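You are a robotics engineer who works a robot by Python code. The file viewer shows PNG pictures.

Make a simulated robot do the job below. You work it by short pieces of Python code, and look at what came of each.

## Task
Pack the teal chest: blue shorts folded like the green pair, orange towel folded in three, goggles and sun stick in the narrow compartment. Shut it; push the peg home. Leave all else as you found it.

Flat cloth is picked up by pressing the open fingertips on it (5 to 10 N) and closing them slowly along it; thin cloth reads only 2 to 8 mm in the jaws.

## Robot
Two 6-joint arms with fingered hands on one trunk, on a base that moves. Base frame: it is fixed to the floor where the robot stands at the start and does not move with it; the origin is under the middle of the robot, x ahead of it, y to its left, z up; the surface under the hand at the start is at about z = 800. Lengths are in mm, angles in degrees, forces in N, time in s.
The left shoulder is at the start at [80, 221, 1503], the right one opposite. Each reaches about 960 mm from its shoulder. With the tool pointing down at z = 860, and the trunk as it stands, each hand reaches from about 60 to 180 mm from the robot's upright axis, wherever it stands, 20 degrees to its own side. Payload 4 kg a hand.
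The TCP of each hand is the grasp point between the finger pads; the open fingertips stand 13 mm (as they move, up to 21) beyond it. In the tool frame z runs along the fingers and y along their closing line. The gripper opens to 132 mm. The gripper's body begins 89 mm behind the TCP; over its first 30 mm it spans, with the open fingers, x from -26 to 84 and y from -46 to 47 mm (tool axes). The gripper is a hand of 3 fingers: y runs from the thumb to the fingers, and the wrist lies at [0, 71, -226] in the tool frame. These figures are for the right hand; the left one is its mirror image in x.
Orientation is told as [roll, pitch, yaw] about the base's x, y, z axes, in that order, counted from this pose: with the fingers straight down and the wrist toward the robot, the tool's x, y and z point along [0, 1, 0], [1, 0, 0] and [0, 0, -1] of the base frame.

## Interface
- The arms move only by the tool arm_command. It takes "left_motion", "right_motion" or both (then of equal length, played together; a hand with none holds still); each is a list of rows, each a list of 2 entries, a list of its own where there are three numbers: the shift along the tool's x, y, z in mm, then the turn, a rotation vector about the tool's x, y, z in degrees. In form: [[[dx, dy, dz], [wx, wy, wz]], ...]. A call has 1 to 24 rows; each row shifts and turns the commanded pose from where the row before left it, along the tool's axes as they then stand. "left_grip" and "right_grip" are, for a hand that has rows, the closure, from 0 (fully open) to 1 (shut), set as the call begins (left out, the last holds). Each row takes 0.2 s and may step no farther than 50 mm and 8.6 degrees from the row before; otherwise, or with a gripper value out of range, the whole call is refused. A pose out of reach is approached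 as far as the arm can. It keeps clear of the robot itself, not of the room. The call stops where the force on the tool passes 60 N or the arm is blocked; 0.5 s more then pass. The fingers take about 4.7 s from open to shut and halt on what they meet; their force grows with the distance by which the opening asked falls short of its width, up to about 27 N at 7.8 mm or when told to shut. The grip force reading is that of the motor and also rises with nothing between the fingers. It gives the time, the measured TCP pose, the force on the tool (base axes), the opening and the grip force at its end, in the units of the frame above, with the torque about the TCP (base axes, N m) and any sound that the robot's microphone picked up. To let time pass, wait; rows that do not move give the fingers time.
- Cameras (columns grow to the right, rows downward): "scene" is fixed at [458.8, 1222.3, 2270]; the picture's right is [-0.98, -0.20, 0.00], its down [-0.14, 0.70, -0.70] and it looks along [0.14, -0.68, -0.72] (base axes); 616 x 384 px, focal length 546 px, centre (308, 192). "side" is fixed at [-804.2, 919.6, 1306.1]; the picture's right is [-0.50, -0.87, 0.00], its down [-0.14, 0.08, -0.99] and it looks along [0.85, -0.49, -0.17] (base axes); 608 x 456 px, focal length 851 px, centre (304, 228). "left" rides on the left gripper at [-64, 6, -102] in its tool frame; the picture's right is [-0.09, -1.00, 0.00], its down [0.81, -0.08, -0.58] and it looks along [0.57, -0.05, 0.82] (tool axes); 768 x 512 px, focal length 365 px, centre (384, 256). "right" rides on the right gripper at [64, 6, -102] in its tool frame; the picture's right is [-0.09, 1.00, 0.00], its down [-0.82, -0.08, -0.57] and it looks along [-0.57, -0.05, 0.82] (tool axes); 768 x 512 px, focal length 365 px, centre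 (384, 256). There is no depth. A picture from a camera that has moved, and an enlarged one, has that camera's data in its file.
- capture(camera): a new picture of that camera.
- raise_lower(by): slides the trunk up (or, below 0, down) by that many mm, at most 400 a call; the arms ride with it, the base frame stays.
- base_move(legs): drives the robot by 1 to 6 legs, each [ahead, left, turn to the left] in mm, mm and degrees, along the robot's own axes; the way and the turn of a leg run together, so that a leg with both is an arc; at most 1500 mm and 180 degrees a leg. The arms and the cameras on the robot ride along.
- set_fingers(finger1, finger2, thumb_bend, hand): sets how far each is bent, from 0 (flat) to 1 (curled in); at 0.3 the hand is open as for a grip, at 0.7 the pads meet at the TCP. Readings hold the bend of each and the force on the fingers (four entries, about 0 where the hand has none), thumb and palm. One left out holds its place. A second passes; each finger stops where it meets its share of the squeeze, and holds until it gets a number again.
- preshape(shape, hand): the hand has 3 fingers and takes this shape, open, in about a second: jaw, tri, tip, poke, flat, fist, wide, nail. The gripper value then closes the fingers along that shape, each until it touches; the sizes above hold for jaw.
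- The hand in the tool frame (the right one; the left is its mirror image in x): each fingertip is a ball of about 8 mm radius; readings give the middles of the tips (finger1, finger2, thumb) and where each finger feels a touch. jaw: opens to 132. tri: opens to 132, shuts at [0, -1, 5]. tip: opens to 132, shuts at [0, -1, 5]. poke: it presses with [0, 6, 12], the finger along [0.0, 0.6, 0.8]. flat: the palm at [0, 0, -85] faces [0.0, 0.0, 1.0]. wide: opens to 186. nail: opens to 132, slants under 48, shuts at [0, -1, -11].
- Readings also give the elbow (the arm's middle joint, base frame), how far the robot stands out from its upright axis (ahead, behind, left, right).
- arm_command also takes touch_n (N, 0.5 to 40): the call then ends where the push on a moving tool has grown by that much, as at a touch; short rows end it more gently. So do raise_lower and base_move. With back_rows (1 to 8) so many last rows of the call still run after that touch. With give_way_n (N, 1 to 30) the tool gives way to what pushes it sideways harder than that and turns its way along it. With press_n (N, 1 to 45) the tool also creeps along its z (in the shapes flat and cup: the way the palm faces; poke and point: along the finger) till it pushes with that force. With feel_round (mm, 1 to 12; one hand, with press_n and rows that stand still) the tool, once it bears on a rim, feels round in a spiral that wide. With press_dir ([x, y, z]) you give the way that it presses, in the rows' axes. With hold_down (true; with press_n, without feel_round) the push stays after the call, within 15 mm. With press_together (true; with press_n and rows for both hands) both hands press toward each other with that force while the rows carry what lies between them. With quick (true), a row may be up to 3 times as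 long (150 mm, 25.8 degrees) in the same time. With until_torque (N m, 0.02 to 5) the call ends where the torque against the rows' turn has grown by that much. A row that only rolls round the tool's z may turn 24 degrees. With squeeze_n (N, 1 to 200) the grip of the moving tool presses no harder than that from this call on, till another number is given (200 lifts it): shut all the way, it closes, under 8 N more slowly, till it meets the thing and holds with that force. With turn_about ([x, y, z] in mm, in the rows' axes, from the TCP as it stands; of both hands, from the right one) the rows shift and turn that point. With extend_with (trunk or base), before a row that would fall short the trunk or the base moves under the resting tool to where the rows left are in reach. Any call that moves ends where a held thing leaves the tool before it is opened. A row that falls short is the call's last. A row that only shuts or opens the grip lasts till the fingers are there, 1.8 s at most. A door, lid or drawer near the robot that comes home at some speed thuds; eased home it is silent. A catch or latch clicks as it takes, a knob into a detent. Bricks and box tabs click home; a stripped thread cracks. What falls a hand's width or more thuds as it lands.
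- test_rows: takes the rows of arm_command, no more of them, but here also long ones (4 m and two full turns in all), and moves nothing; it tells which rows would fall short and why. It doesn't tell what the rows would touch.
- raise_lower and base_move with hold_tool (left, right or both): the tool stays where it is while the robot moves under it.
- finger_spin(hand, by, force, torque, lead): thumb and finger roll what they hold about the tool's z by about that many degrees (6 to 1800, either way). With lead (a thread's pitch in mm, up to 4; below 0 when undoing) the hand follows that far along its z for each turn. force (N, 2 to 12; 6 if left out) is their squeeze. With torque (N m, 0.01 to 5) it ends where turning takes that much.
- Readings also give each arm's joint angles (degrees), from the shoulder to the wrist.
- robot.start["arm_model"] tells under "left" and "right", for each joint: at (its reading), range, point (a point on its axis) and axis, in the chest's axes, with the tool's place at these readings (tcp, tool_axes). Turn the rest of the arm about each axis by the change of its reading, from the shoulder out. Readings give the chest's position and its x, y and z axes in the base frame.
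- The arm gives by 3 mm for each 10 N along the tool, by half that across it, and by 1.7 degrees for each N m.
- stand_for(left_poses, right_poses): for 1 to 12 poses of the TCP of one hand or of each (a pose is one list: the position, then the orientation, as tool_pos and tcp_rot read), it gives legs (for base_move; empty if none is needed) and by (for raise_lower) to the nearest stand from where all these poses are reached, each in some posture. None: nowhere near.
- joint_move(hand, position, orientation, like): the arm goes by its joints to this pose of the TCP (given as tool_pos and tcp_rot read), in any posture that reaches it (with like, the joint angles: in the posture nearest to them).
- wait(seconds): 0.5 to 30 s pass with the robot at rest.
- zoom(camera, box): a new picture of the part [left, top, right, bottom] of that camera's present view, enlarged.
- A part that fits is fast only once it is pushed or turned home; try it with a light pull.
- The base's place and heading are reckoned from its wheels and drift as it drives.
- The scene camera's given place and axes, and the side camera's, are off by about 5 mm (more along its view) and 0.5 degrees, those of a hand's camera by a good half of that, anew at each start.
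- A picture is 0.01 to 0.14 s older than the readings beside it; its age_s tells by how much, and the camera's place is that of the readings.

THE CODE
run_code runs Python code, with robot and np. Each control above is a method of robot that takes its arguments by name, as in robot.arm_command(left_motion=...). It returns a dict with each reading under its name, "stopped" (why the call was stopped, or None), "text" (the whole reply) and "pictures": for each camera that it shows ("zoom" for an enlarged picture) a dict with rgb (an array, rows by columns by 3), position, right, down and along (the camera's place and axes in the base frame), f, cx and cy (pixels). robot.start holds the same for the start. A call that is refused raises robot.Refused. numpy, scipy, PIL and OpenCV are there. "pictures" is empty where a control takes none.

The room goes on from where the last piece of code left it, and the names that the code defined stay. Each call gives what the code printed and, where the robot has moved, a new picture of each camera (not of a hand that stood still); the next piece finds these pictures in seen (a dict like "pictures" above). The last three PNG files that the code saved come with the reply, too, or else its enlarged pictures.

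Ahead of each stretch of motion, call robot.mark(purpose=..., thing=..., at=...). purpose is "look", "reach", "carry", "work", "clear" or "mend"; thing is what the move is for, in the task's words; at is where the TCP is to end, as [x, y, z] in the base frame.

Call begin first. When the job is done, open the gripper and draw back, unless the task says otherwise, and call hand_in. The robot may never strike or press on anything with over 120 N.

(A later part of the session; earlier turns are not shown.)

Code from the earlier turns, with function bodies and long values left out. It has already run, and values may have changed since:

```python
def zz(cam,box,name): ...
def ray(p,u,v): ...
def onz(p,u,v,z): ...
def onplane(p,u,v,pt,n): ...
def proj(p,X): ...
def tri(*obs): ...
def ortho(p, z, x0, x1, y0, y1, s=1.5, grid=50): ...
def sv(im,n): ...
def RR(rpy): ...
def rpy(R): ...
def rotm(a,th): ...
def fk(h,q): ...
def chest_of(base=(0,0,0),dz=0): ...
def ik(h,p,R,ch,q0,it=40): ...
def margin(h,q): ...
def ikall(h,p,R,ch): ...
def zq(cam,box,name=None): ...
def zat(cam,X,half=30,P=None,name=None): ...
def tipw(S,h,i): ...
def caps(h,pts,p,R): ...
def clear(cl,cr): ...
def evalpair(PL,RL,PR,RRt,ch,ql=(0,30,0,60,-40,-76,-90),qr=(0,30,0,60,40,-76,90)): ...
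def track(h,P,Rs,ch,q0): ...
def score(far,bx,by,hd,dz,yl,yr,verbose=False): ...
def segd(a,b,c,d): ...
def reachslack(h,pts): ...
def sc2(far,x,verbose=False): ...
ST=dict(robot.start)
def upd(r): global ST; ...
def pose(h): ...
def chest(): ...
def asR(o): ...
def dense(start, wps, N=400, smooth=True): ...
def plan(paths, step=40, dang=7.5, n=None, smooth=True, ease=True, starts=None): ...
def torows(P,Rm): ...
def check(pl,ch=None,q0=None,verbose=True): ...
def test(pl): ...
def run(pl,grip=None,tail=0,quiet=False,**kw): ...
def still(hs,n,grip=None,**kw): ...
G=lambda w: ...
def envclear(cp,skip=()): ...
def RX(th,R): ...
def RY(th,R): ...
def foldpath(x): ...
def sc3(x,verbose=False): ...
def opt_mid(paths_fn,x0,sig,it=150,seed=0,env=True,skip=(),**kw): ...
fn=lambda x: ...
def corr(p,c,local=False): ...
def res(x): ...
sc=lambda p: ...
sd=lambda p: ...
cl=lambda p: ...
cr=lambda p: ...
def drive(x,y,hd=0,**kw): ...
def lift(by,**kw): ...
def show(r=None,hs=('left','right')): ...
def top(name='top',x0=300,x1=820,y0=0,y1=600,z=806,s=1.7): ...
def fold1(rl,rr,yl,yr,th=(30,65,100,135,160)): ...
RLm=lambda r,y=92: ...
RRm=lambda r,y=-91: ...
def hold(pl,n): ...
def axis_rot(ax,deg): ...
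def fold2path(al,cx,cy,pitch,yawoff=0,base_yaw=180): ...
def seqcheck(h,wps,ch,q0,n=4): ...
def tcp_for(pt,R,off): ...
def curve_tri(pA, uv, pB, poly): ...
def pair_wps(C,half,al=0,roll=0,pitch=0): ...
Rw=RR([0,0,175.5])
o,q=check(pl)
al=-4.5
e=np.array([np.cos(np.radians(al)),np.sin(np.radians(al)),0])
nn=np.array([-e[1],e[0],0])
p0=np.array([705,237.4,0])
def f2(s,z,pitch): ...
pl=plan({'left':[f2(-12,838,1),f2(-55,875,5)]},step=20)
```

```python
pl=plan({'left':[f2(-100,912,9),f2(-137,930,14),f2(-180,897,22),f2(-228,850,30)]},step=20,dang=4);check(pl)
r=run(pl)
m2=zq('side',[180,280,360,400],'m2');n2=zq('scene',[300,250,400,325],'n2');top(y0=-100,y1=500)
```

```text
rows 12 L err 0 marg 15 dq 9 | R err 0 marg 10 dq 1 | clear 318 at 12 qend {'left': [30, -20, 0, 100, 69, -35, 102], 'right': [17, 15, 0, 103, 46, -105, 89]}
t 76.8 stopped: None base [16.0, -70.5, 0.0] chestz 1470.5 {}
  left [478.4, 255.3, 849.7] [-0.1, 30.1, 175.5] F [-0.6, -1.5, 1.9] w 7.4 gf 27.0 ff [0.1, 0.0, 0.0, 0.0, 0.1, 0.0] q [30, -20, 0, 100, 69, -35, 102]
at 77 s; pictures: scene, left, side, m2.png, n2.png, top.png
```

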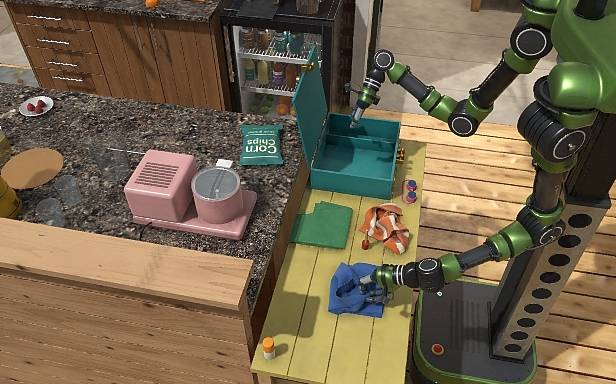

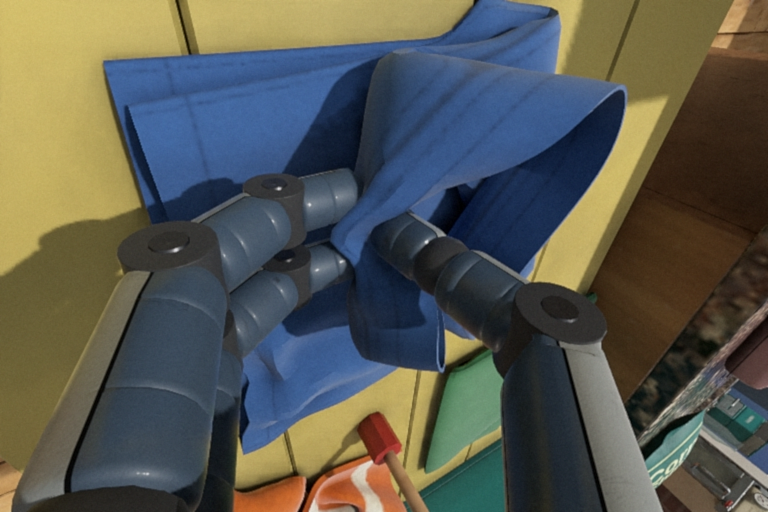

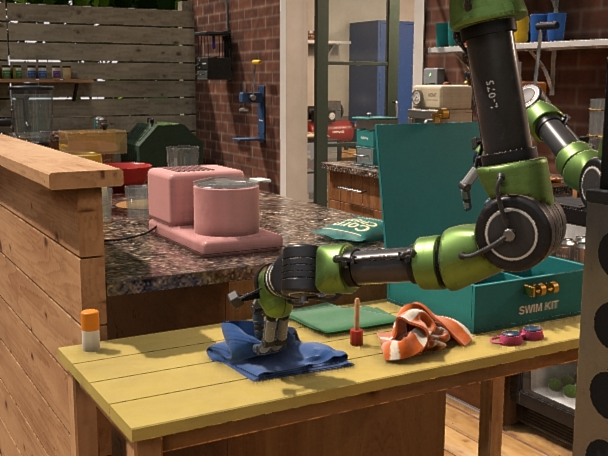

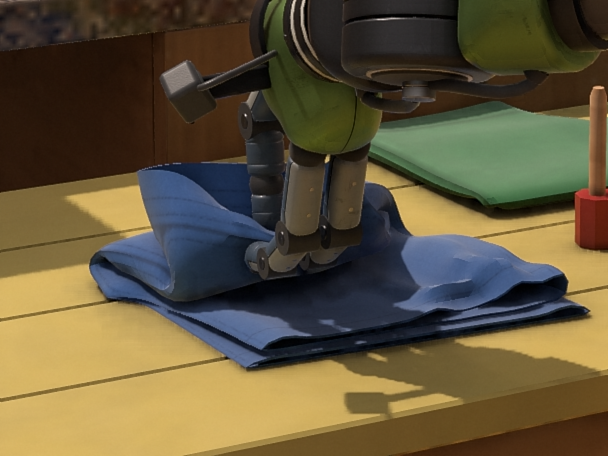

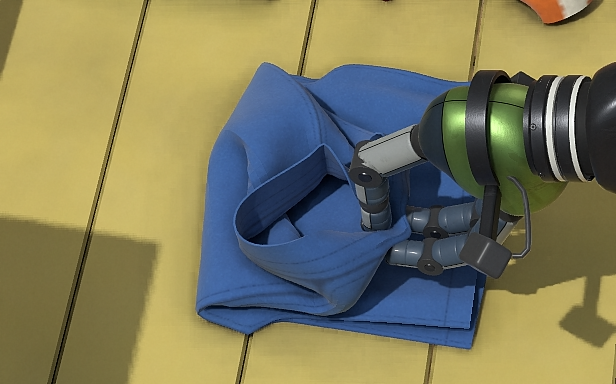

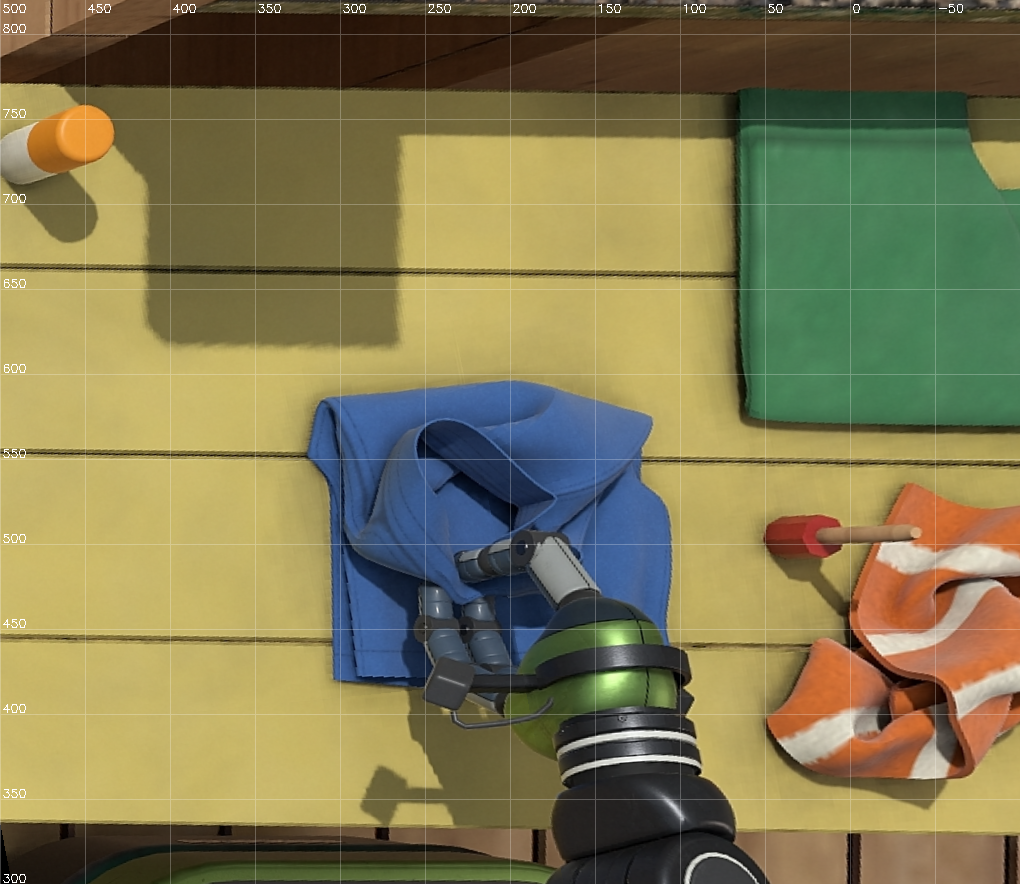

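```python
pl=plan({'left':[f2(-275,848,40)]},step=12,dang=4);check(pl)
r=run(pl)
m2=zq('side',[180,280,360,400],'m2');n2=zq('scene',[300,250,400,325],'n2');top(y0=-100,y1=500)
```

```text
rows 4 L err 0 marg 40 dq 8 | R err 0 marg 10 dq 1 | clear 304 at 4 qend {'left': [43, -26, 0, 98, 93, -47, 75], 'right': [17, 15, 0, 103, 46, -105, 89]}
t 77.7 stopped: None base [16.0, -70.5, 0.0] chestz 1470.5 {}
  left [451.9, 256.7, 848.1] [0.1, 35.4, 175.6] F [-0.7, -1.5, 1.6] w 7.4 gf 26.8 ff [0.0, 0.0, 0.0, 0.0, 0.1, 0.0] q [37, -24, 0, 100, 84, -40, 85]
   > left hand out of reach, approached as far as the arm can : row 3 (row 3: the arm would meet the robot's body; short by 11.0 mm and 2.0 degrees)
at 79 s; pictures: scene, left, side, m2.png, n2.png, top.png
```

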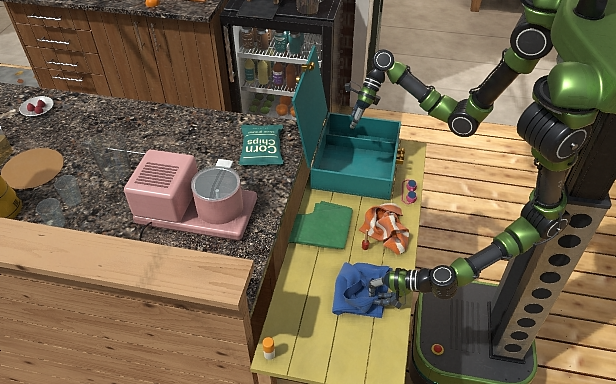

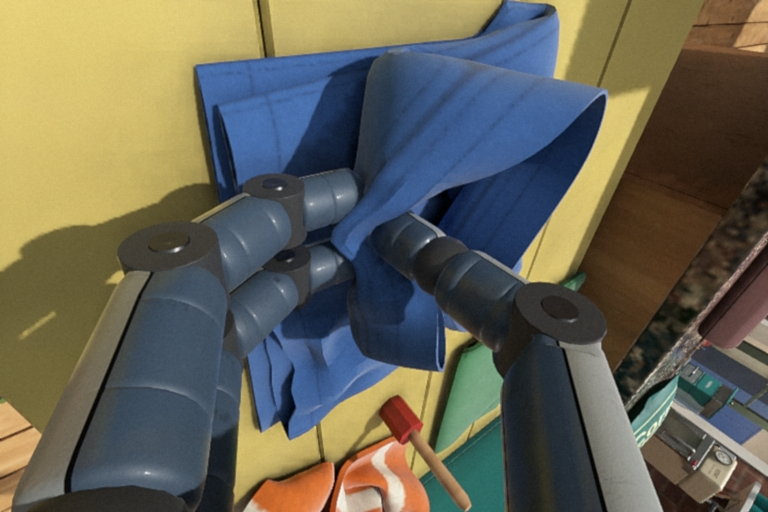

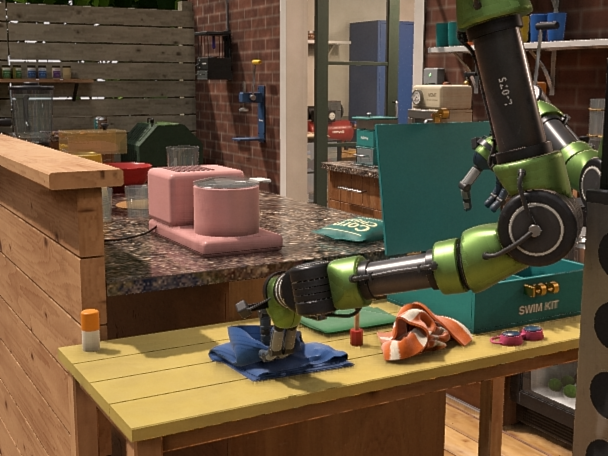

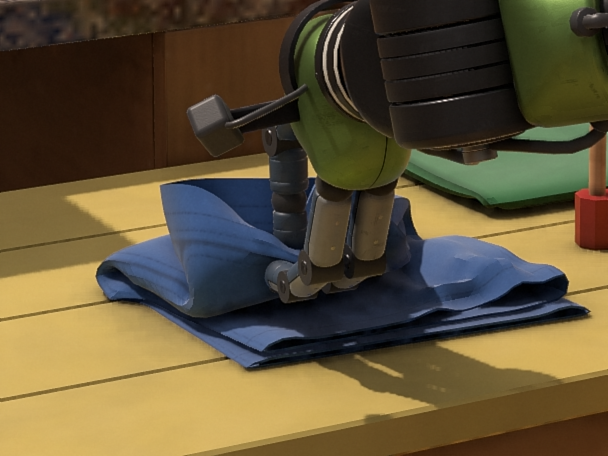

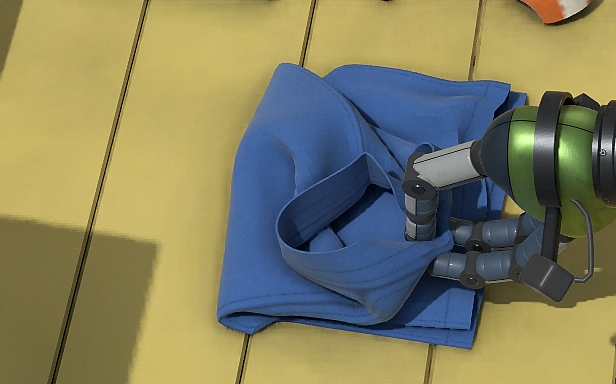

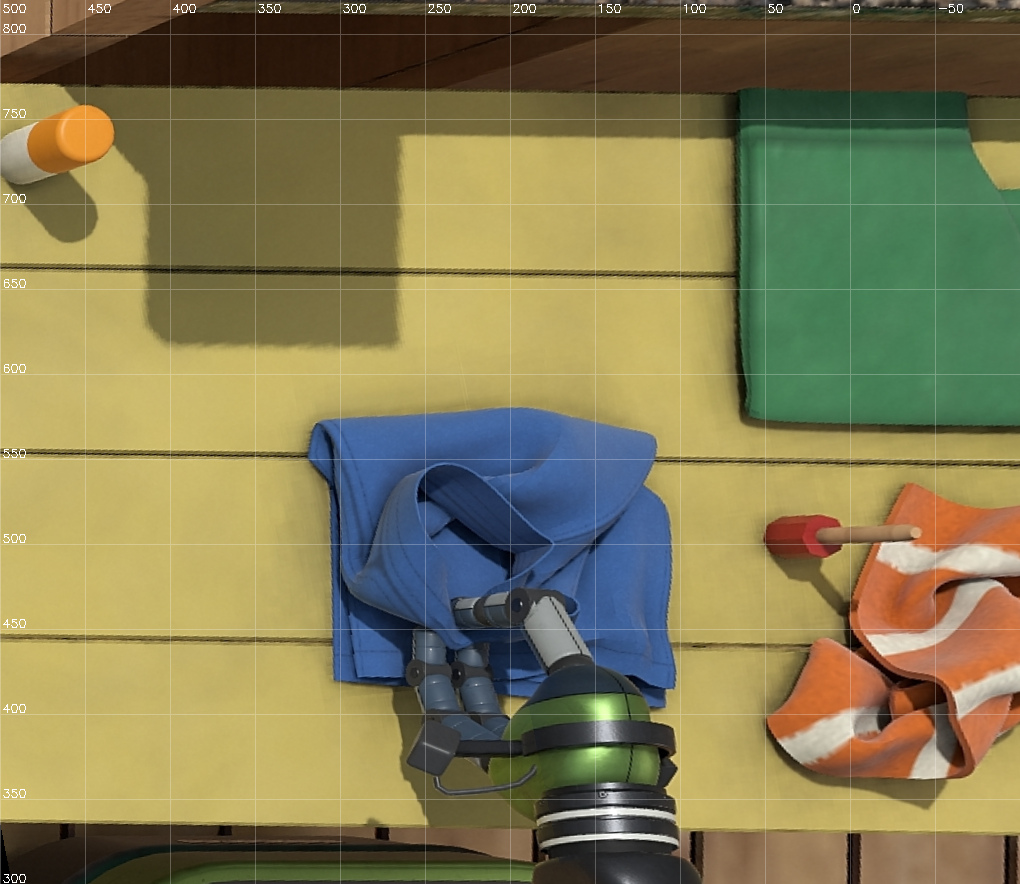

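```python
pl=plan({'left':[f2(-282,848,20)]},step=12,dang=4);check(pl)
r=run(pl)
robot.mark(purpose='clear',thing='blue shorts',at=[400,261,852])
pl=hold(plan({'left':[f2(-306,852,8)]},n=6),3);check(pl)
r=run(pl,grip={'left':G(55)})
m2=zq('side',[180,280,360,400],'m2');n2=zq('scene',[300,250,400,325],'n2');top(y0=-100,y1=500)
```

```text
rows 4 L err 0 marg 40 dq 9 | R err 0 marg 10 dq 1 | clear 313 at 1 qend {'left': [34, -23, 0, 107, 52, -43, 116], 'right': [17, 15, 0, 103, 46, -105, 89]}
t 81.8 stopped: None base [16.0, -70.5, 0.0] chestz 1470.5 {}
  left [452.0, 257.0, 848.3] [0.0, 35.3, 175.5] F [-1.0, -1.6, 1.6] w 7.4 gf 26.9 ff [0.0, 0.0, 0.0, 0.1, 0.1, 0.0] q [37, -24, 0, 100, 84, -40, 85]
   > left hand out of reach, approached as far as the arm can : row 1 (row 1: the arm would meet the robot's body; short by 5.0 mm and 3.0 degrees)
rows 9 L err 0 marg 36 dq 10 | R err 0 marg 10 dq 1 | clear 313 at 4 qend {'left': [31, -22, 0, 111, 33, -52, 133], 'right': [17, 15, 0, 103, 46, -105, 89]}
t 83.5 stopped: None base [16.0, -70.5, 0.0] chestz 1470.5 {}
  left [451.8, 257.4, 848.7] [0.0, 35.3, 175.6] F [-1.2, -1.5, 1.7] w 55.6 gf 0.0 ff [0.0, 0.0, 0.0, 0.0, 0.1, 0.0] q [37, -24, 0, 100, 84, -40, 85]
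   > left hand out of reach, approached as far as the arm can : row 4 (row 4: the arm would meet the robot's body; short by 7.0 mm and 4.0 degrees)
at 84 s; pictures: scene, left, side, m2.png, n2.png, top.png
```

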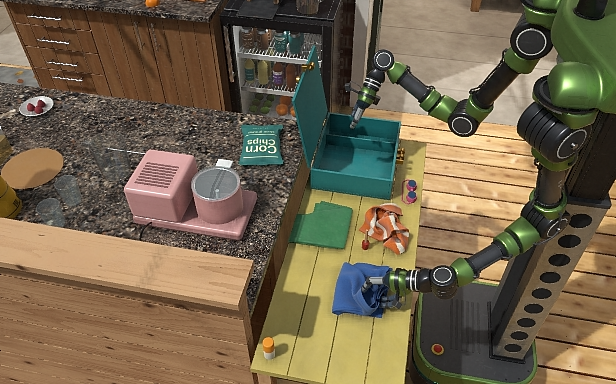

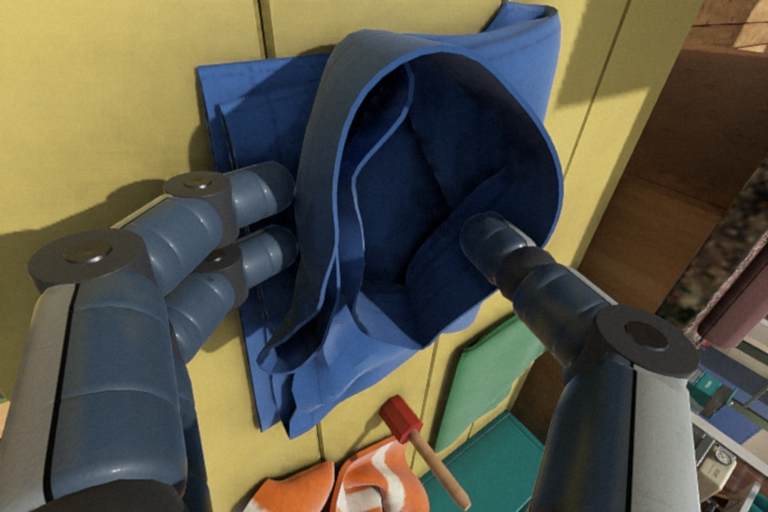

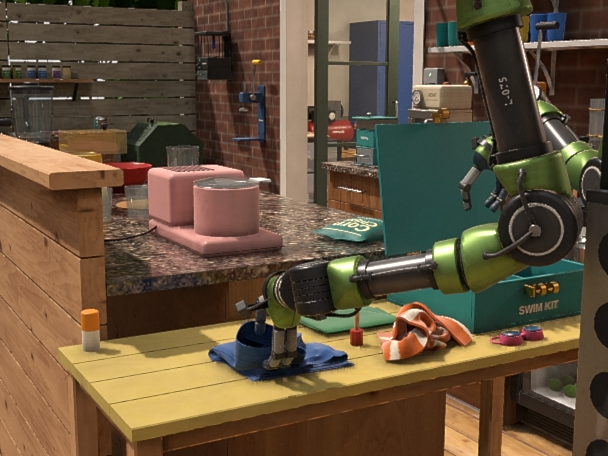

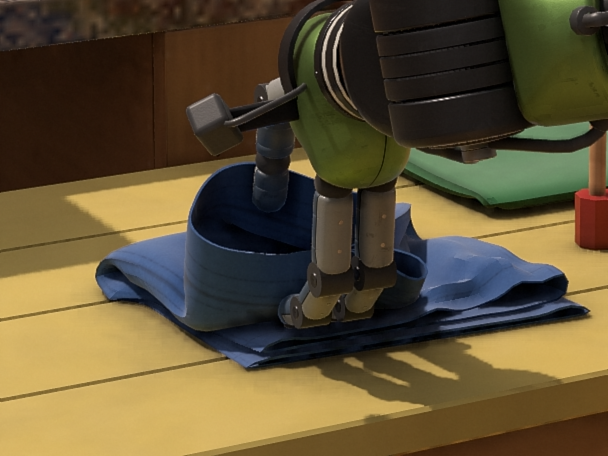

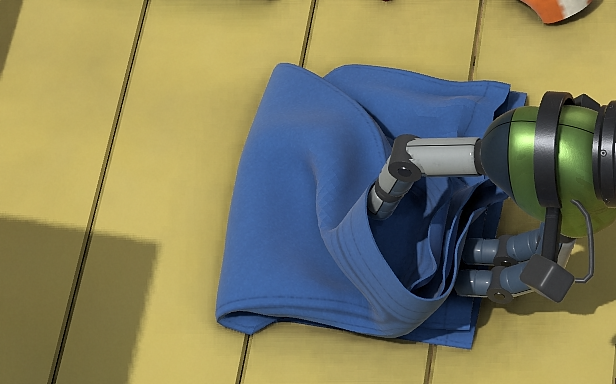

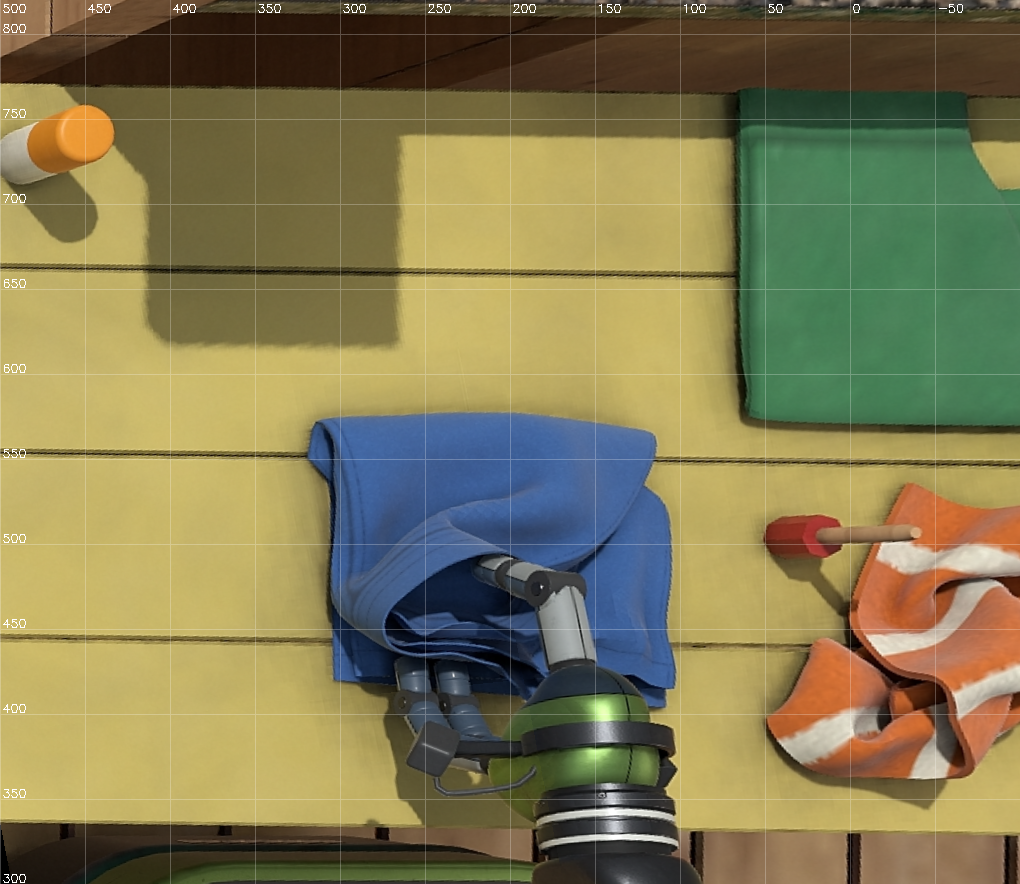

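```python
print(ST['left_elbow'],ST['chest position'],[tipw(ST,'left',i) for i in range(3)])
_run=run
class Short(Exception): pass
def run(pl,*a,**k):
    r=_run(pl,*a,**k)
    if r['stopped'] or any('out of reach' in x for x in r): raise Short(r['stopped'] or [ (x,r[x]) for x in r if 'out of reach' in x])
    return r
for wps in ([f2(-262,852,20),f2(-300,862,5),f2(-335,880,0)],[f2(-256,852,22),f2(-280,858,0),f2(-330,875,-12)],[(np.array([400,290,860]),f2(0,0,20)[1]),(np.array([360,310,880]),f2(0,0,10)[1])]):
    pl=plan({'left':wps},step=15,dang=5);o,q=check(pl);print(ik('left',*wps[-1],chest(),q['left'])[2][3].round());test(pl)
```

```text
[5.0, 79.0, 1112.0] [21.1, -72.2, 1470.5] [array([426.85, 271.15, 823.72]), array([424.97, 247.33, 823.44]), array([484.34, 254.7 , 866.79])]
rows 9 L err 0 marg 29 dq 11 | R err 0 marg 10 dq 1 | clear 313 at 0 qend {'left': [31, -22, 0, 118, 24, -64, 140], 'right': [17, 15, 0, 103, 46, -105, 89]}
[   5.   93. 1109.]
every row is in reach
left fingertips at the last pose, as now bent (base frame): [[336.0, 278.0, 875.0], [334.0, 254.0, 875.0], [407.0, 260.0, 876.0]]
rows 11 L err 0 marg 22 dq 11 | R err 0 marg 10 dq 1 | clear 313 at 0 qend {'left': [24, -15, 0, 113, 14, -74, 150], 'right': [17, 15, 0, 103, 46, -105, 89]}
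[  41.  123. 1099.]
every row is in reach
left fingertips at the last pose, as now bent (base frame): [[340.0, 278.0, 878.0], [338.0, 254.0, 878.0], [410.0, 260.0, 863.0]]
rows 8 L err 0 marg 31 dq 7 | R err 0 marg 10 dq 1 | clear 305 at 8 qend {'left': [48, -23, 0, 116, 42, -64, 119], 'right': [17, 15, 0, 103, 46, -105, 89]}
[  21.   64. 1111.]
left hand would fall short: row 1, 2, 3, 4, 5, 6, 7, 8 (row 1: the arm would meet the robot's body; short by 11.0 mm and 3.0 degrees; the last pose is in reach with the trunk moved by 50.0 mm; with extend_with the robot looks for a place from which the rows are in reach)
left fingertips at the last pose, as now bent (base frame): [[326.0, 324.0, 869.0], [324.0, 300.0, 869.0], [396.0, 307.0, 883.0]]
at 84 s; pictures: scene, side
```

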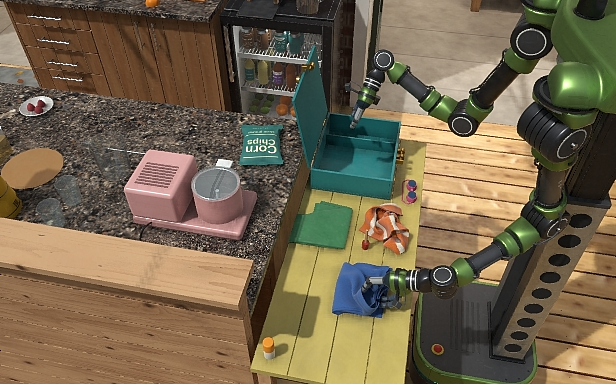

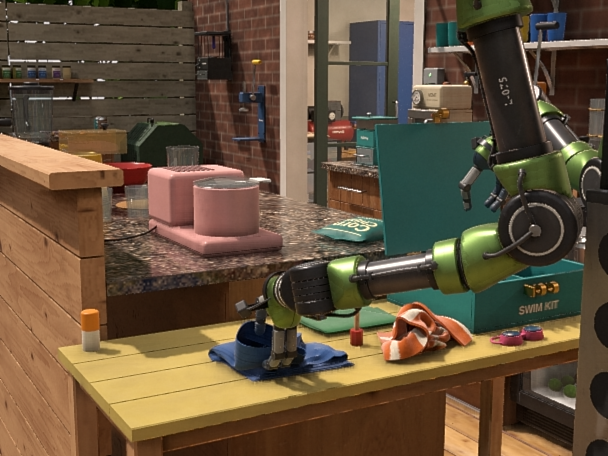

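```python
pl=plan({'left':[f2(-260,849,20),f2(-298,848,3),f2(-345,854,-3)]},step=15,dang=5);o,q=check(pl)
rr=robot.test_rows(left_motion=torows(*pl['left']));print(rr['text'][:200])
if 'every row' in rr['text']:
    robot.mark(purpose='clear',thing='blue shorts',at=pl['left'][0][-1].round().tolist())
    r=run(pl)
    m2=zq('side',[180,280,360,400],'m2');n2=zq('scene',[300,250,400,325],'n2');top(y0=-100,y1=500)
```

```text
rows 10 L err 0 marg 32 dq 11 | R err 0 marg 10 dq 1 | clear 313 at 0 qend {'left': [30, -22, 0, 114, 23, -62, 140], 'right': [17, 15, 0, 103, 46, -105, 89]}
every row is in reach
left fingertips at the last pose, as now bent (base frame): [[325.0, 279.0, 851.0], [323.0, 255.0, 851.0], [397.0, 261.0, 848.0]]
t 86.0 stopped: None base [16.0, -70.5, 0.0] chestz 1470.5 {}
  left [360.1, 264.6, 854.0] [0.1, -3.2, 175.4] F [-0.1, -0.7, 0.6] w 55.4 gf 0.1 ff [0.0, 0.0, 0.0, 0.0, 0.1, 0.1] q [31, -22, 0, 114, 23, -63, 139]
at 86 s; pictures: scene, left, side, m2.png, n2.png, top.png
```

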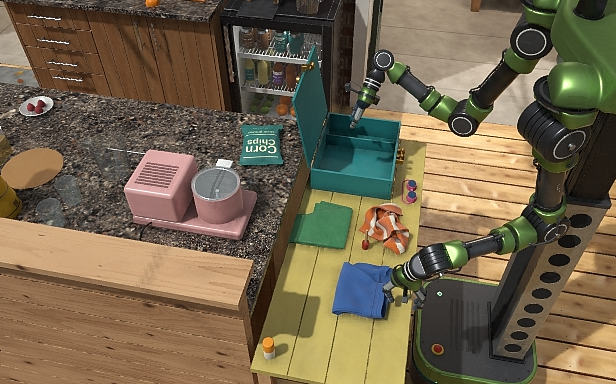

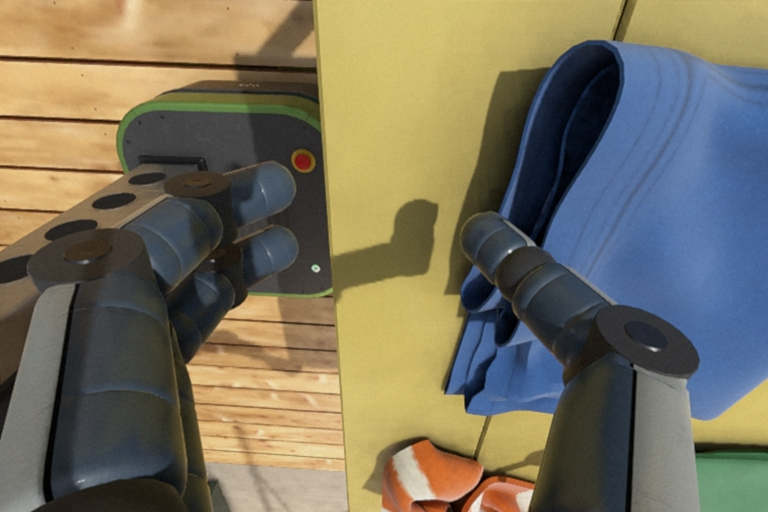

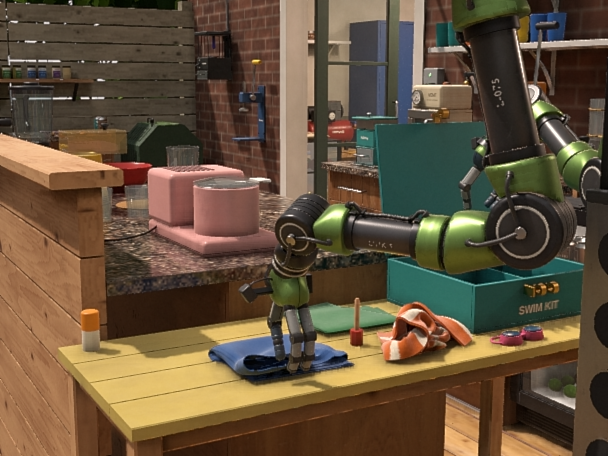

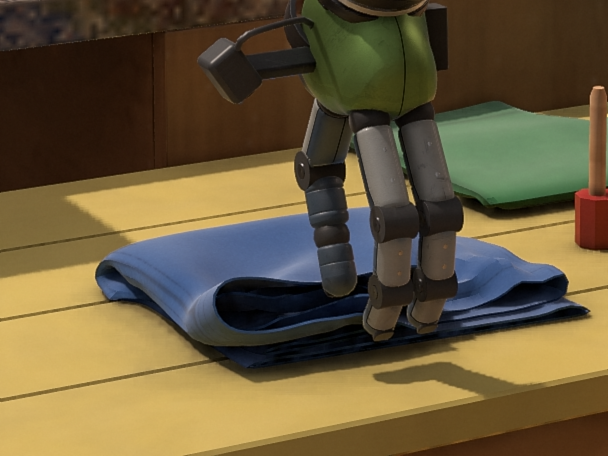

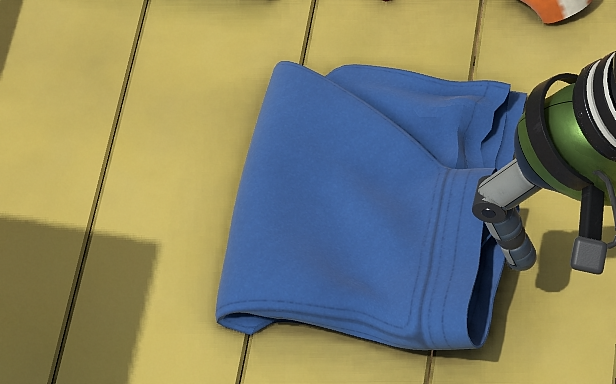

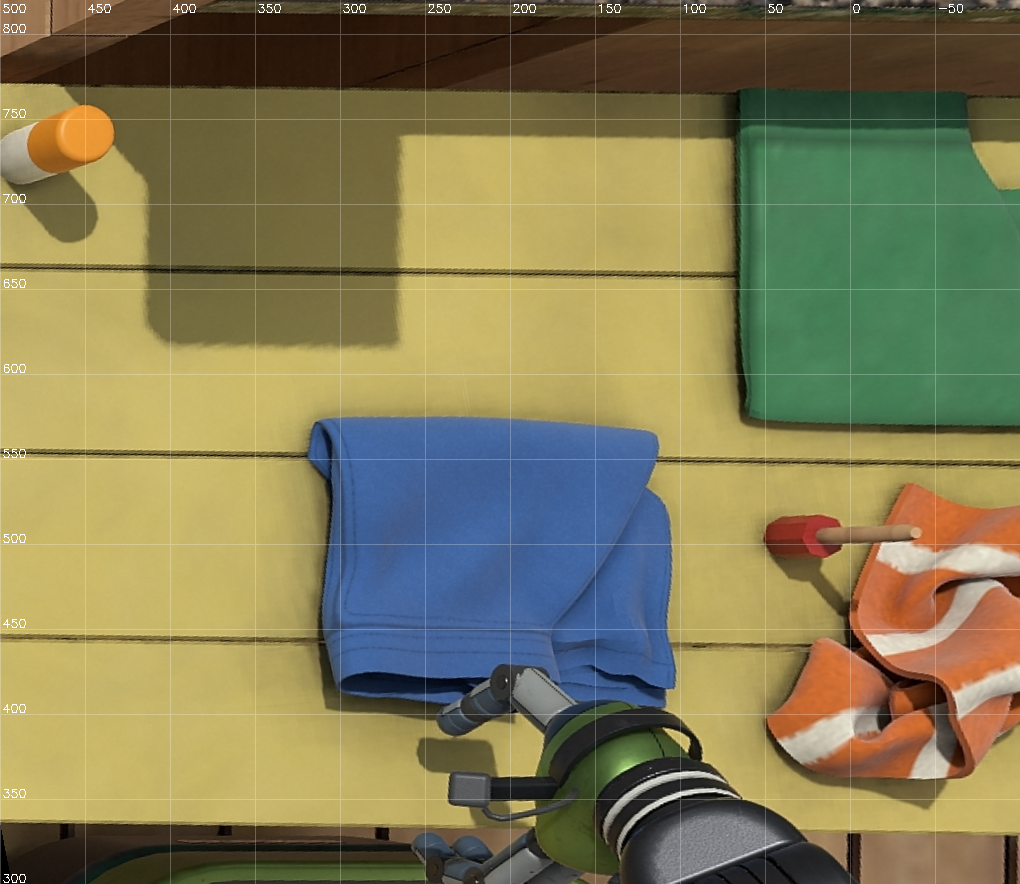

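```python
for z in (812,822): print(z,[onz(sc(n2),*uv,z)[:2].round() for uv in((279,63),(250,140),(232,220),(217,320))])
print(tri((sc(n2),217,320),(sd(m2),96,275)))
def elbowgap(pts,base=None):
    bx,by,bh=base or ST['robot x, y, heading'];d=rotm([0,0,1],-np.radians(bh))@(pts[3]-[bx,by,0])
    return np.hypot(d[0]+60,d[1])-158
def check(pl,ch=None,q0=None,verbose=True,skip=(),base=None):
    ch=ch or chest();n=len(next(iter(pl.values()))[0]);q={h:np.array((q0 or {}).get(h,ST[h+'_joint angles']),float) for h in('left','right')};o=[];env=(1e9,);eg=1e9
    for i in range(n):
        cp={};row=[]
        for h in('left','right'):
            p,R=(pl[h][0][i],pl[h][1][i]) if h in pl else pose(h)
            qq,e,pts=ik(h,p,R,ch,q[h]);row+=[e,margin(h,qq),np.abs(qq-q[h]).max()];q[h]=qq;cp[h]=caps(h,pts,p,R)
            if verbose and h in pl and i>0: env=min(env,envclear(cp[h],skip)+(h,i));eg=min(eg,elbowgap(pts,base))
        o.append(row+[clear(cp['left'],cp['right'])])
    o=np.array(o)
    if verbose: print('rows',n-1,'L err %.0f marg %.0f dq %.0f | R err %.0f marg %.0f dq %.0f | clear %.0f at %d'%(o[:,0].max(),o[1:,1].min(),o[1:,2].max(),o[:,3].max(),o[1:,4].min(),o[1:,5].max(),o[:,6].min(),o[:,6].argmin()),'env',env,'elbow %.0f'%eg,'qend',{h:q[h].round().astype(int).tolist() for h in q})
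    return o,q
Rg=axis_rot(nn,8)@Rw
Rpark=RY(-25,RR([0,0,-95]))
wL=[([450,250,890],Rg),([546,222,870],Rg),([546,222,835],Rg)]
wR=[([570,-440,1035],Rpark),([520,-540,1020],Rpark),([510,-560,1010],Rpark)]
pl=plan({'left':wL,'right':wR});o,q=check(pl)
carry=[([535,222,900],Rg),([530,215,985],axis_rot(nn,-5)@RR([0,0,168])),([570,60,1075],RY(-15,RR([0,0,135]))),([592,-200,1075],RY(-10,RR([0,0,92]))),([592,-255,1060],RY(-5,RR([0,0,89]))),([592,-255,960],RR([0,0,89])),([592,-320,890],RR([0,0,89])),([592,-400,835],RR([0,0,89]))]
pl2=plan({'left':carry,'right':[wR[-1]]*len(carry)},starts={'left':(np.array(wL[-1][0],float),Rg),'right':(np.array(wR[-1][0],float),Rpark)});o2,q2=check(pl2,q0=q,skip=('chest',));print(o2[:,[0,1,2,6]].round().T)
```

```text
812 [array([564., 119.]), array([573., 183.]), array([574., 245.]), array([572., 317.])]
822 [array([563., 127.]), array([572., 190.]), array([574., 251.]), array([571., 323.])]
(array([571.8, 315.6, 810.5]), [0.1, 0.1])
rows 7 L err 0 marg 9 dq 7 | R err 11 marg 0 dq 6 | clear 317 at 0 env (72, 'chest', 4, 'right', 7) elbow 39 qend {'left': [11, 6, 0, 85, 9, -60, 162], 'right': [47, 14, 0, 98, 53, -115, 62]}
rows 25 L err 219 marg 0 dq 23 | R err 11 marg 0 dq 0 | clear 108 at 25 env (64, 'lid', 5, 'left', 20) elbow 124 qend {'left': [-44, 52, 0, 12, 47, -35, 102], 'right': [47, 14, 0, 98, 53, -115, 62]}
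[[  0.   0.   0.   0.   0.   0.   0.   0.   0.   0.   0.   0.   0.   0.   0.   0.   0.   0.   0.   0.   0.   0.  48. 219. 182.  65.]
 [ 10.   9.   8.  11.  14.  18.  22.  24.  24.  25.  27.  31.  30.  29.  28.  27.  29.  31.  35.  40.  39.  23.   0.   0.   0.   0.]
 [  0.   6.   6.   8.   8.   5.   4.   5.   6.   6.   5.   5.   5.   5.   6.   7.  10.   8.   6.   9.   9.  17.  23.  12.   3.   9.]
 [322. 322. 322. 322. 322. 322. 322. 322. 322. 322. 321. 321. 319. 316. 311. 293. 257. 236. 233. 236. 224. 194. 167. 144. 123. 108.]]
at 86 s; pictures: none, as the robot has not moved
```

```python
Rg=axis_rot([0,1,0],8)@RR([0,0,177])
wL=[([420,255,890],RR([0,0,176])),([530,226,878],Rg),([547,222,850],Rg),([547,222,832],Rg)]
pl=plan({'left':wL},step=35);o,q=check(pl)
robot.mark(purpose='reach',thing='blue shorts',at=[547,222,820])
r=run(pl,grip={'left':G(52)})
r=still(('left',),9,press_n=7)
print([tipw(ST,'left',i) for i in range(3)])
m2=zq('side',[180,280,360,400],'m2')
```

```text
rows 7 L err 0 marg 7 dq 8 | R err 0 marg 10 dq 0 | clear 317 at 0 env (134, 'peg', 3, 'left', 7) elbow 28 qend {'left': [11, 6, 0, 84, 9, -59, 164], 'right': [17, 15, 0, 103, 46, -105, 89]}
t 88.3 stopped: None base [16.0, -70.5, 0.0] chestz 1470.5 {}
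  left [547.1, 222.1, 832.6] [0.2, -8.1, 176.9] F [-0.4, -0.8, 1.1] w 52.4 gf 0.0 ff [0.0, 0.0, 0.0, 0.0, 0.0, 0.0] q [10, 5, 0, 85, 9, -60, 164]
t 90.7 stopped: None base [16.0, -70.5, 0.0] chestz 1470.5 {}
  left [546.1, 222.0, 818.6] [0.2, -7.9, 176.9] F [-0.3, 0.0, 4.2] w 51.6 gf 0.0 ff [0.0, 0.1, 0.0, 0.0, 1.6, 0.0] q [10, 5, 0, 83, 9, -57, 164]
   > left_mean force : [-0.15, -0.48, 1.68]
   > left_touch : [None, None, [-0.6, -37.2, 14.3]]
   > right_mean force : [-0.04, -0.66, -0.01]
[array([512.1 , 235.54, 818.93]), array([510.77, 212.47, 816.9 ]), array([580.9 , 220.1 , 810.03])]
at 91 s; pictures: scene, left, side, m2.png
```

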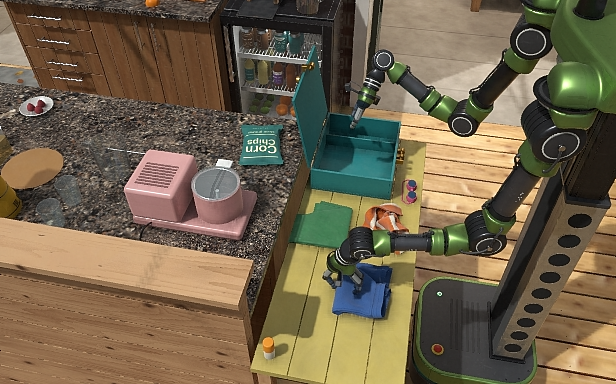

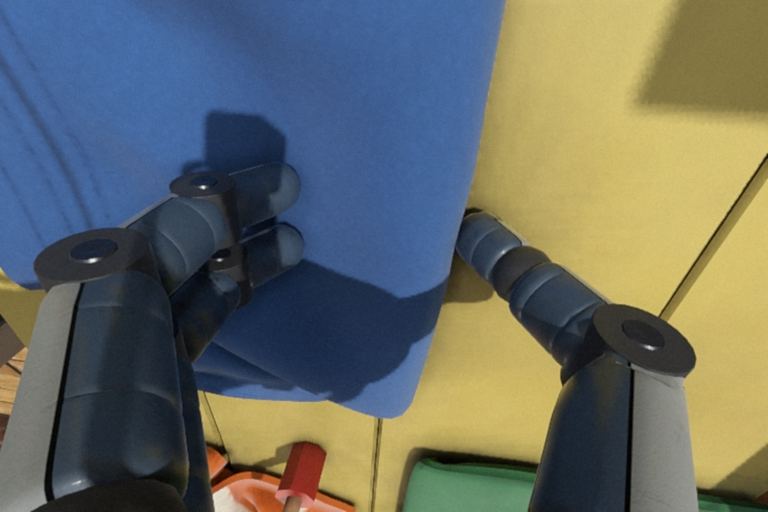

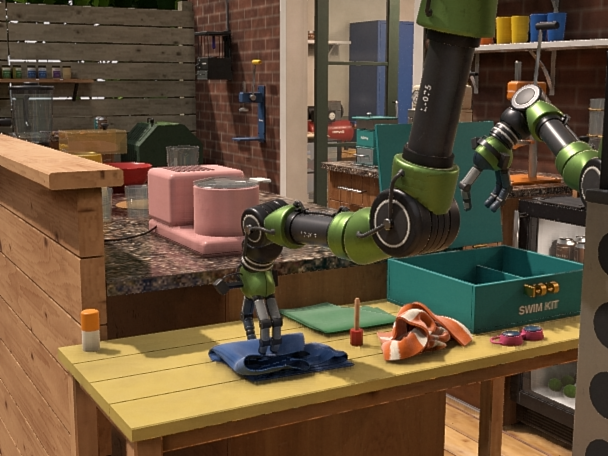

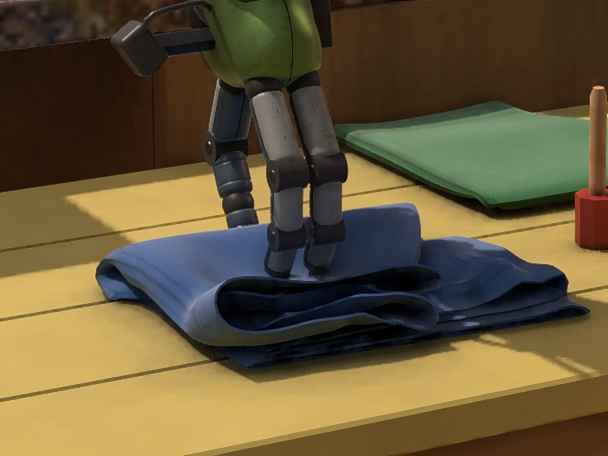

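```python
robot.mark(purpose='work',thing='blue shorts',at=[547,222,820])
r=still(('left',),8,grip={'left':1},press_n=7,squeeze_n=18)
print([tipw(ST,'left',i) for i in range(3)])
m2=zq('side',[180,280,360,400],'m2');n2=zq('scene',[300,250,400,325],'n2')
```

```text
t 94.9 stopped: None base [16.0, -70.5, 0.0] chestz 1470.5 {}
  left [545.2, 222.0, 818.7] [0.1, -8.1, 176.9] F [-1.5, -0.5, 7.8] w 7.4 gf 18.4 ff [0.1, 0.0, 0.1, 0.0, 0.1, 0.1] q [11, 5, 0, 83, 9, -57, 164]
   > left_mean force : [-1.93, -0.33, 6.88]
   > right_mean force : [-0.01, -0.64, 0.03]
[array([529.61, 234.95, 815.14]), array([526.95, 211.06, 816.18]), array([551.3 , 221.56, 813.39])]
at 95 s; pictures: scene, left, side, m2.png, n2.png
```

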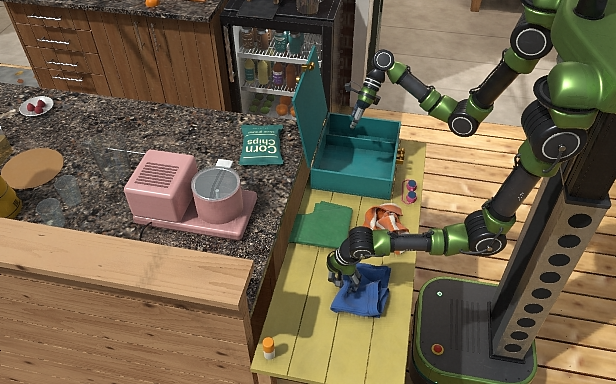

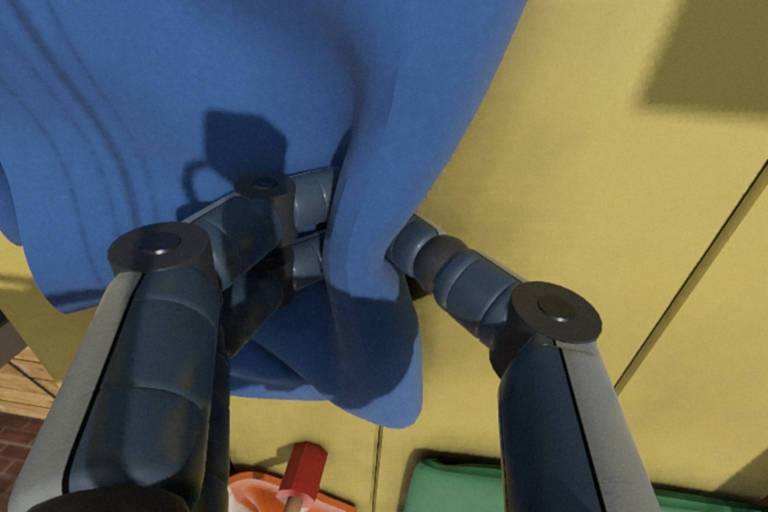

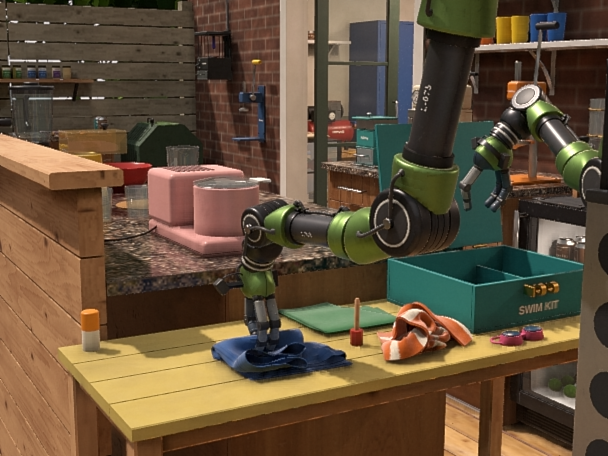

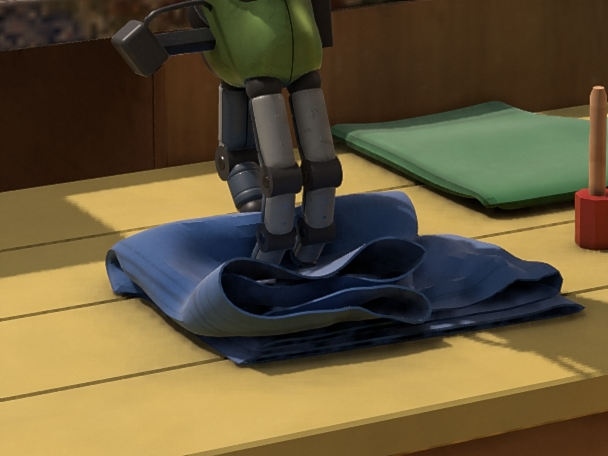

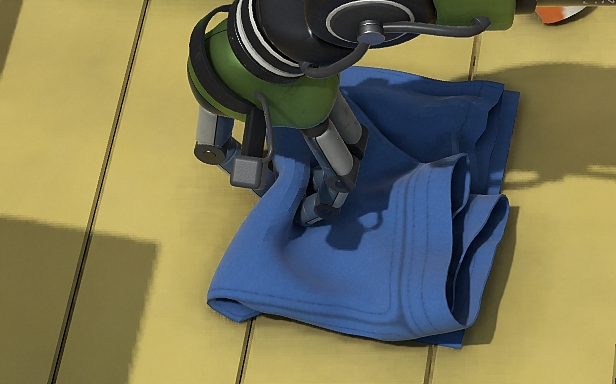

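```python
pl=plan({'left':[([532,222,870],RY(0,RR([0,0,176]))),([520,215,950],RY(-10,RR([0,0,168]))),([545,170,1060],RY(-18,RR([0,0,140])))]},step=30,dang=6);o,q=check(pl)
robot.mark(purpose='carry',thing='blue shorts',at=[592,-400,835])
r=run(pl)
m2=zq('side',[200,180,400,380],'m2');n2=zq('scene',[290,200,410,300],'n2')
```

```text
rows 10 L err 0 marg 10 dq 7 | R err 0 marg 10 dq 0 | clear 322 at 5 env (133, 'peg', 3, 'left', 1) elbow 94 qend {'left': [12, -1, 0, 125, 34, -80, 132], 'right': [17, 15, 0, 103, 46, -105, 89]}
t 97.6 stopped: None base [16.0, -70.5, 0.0] chestz 1470.5 {}
  left [544.8, 170.8, 1058.1] [-11.5, 13.8, 138.7] F [0.4, -1.0, -0.4] w 7.2 gf 17.7 ff [0.0, 0.0, 0.0, 0.0, 0.1, 0.0] q [12, -2, 0, 126, 34, -80, 132]
at 98 s; pictures: scene, left, side, m2.png, n2.png
```

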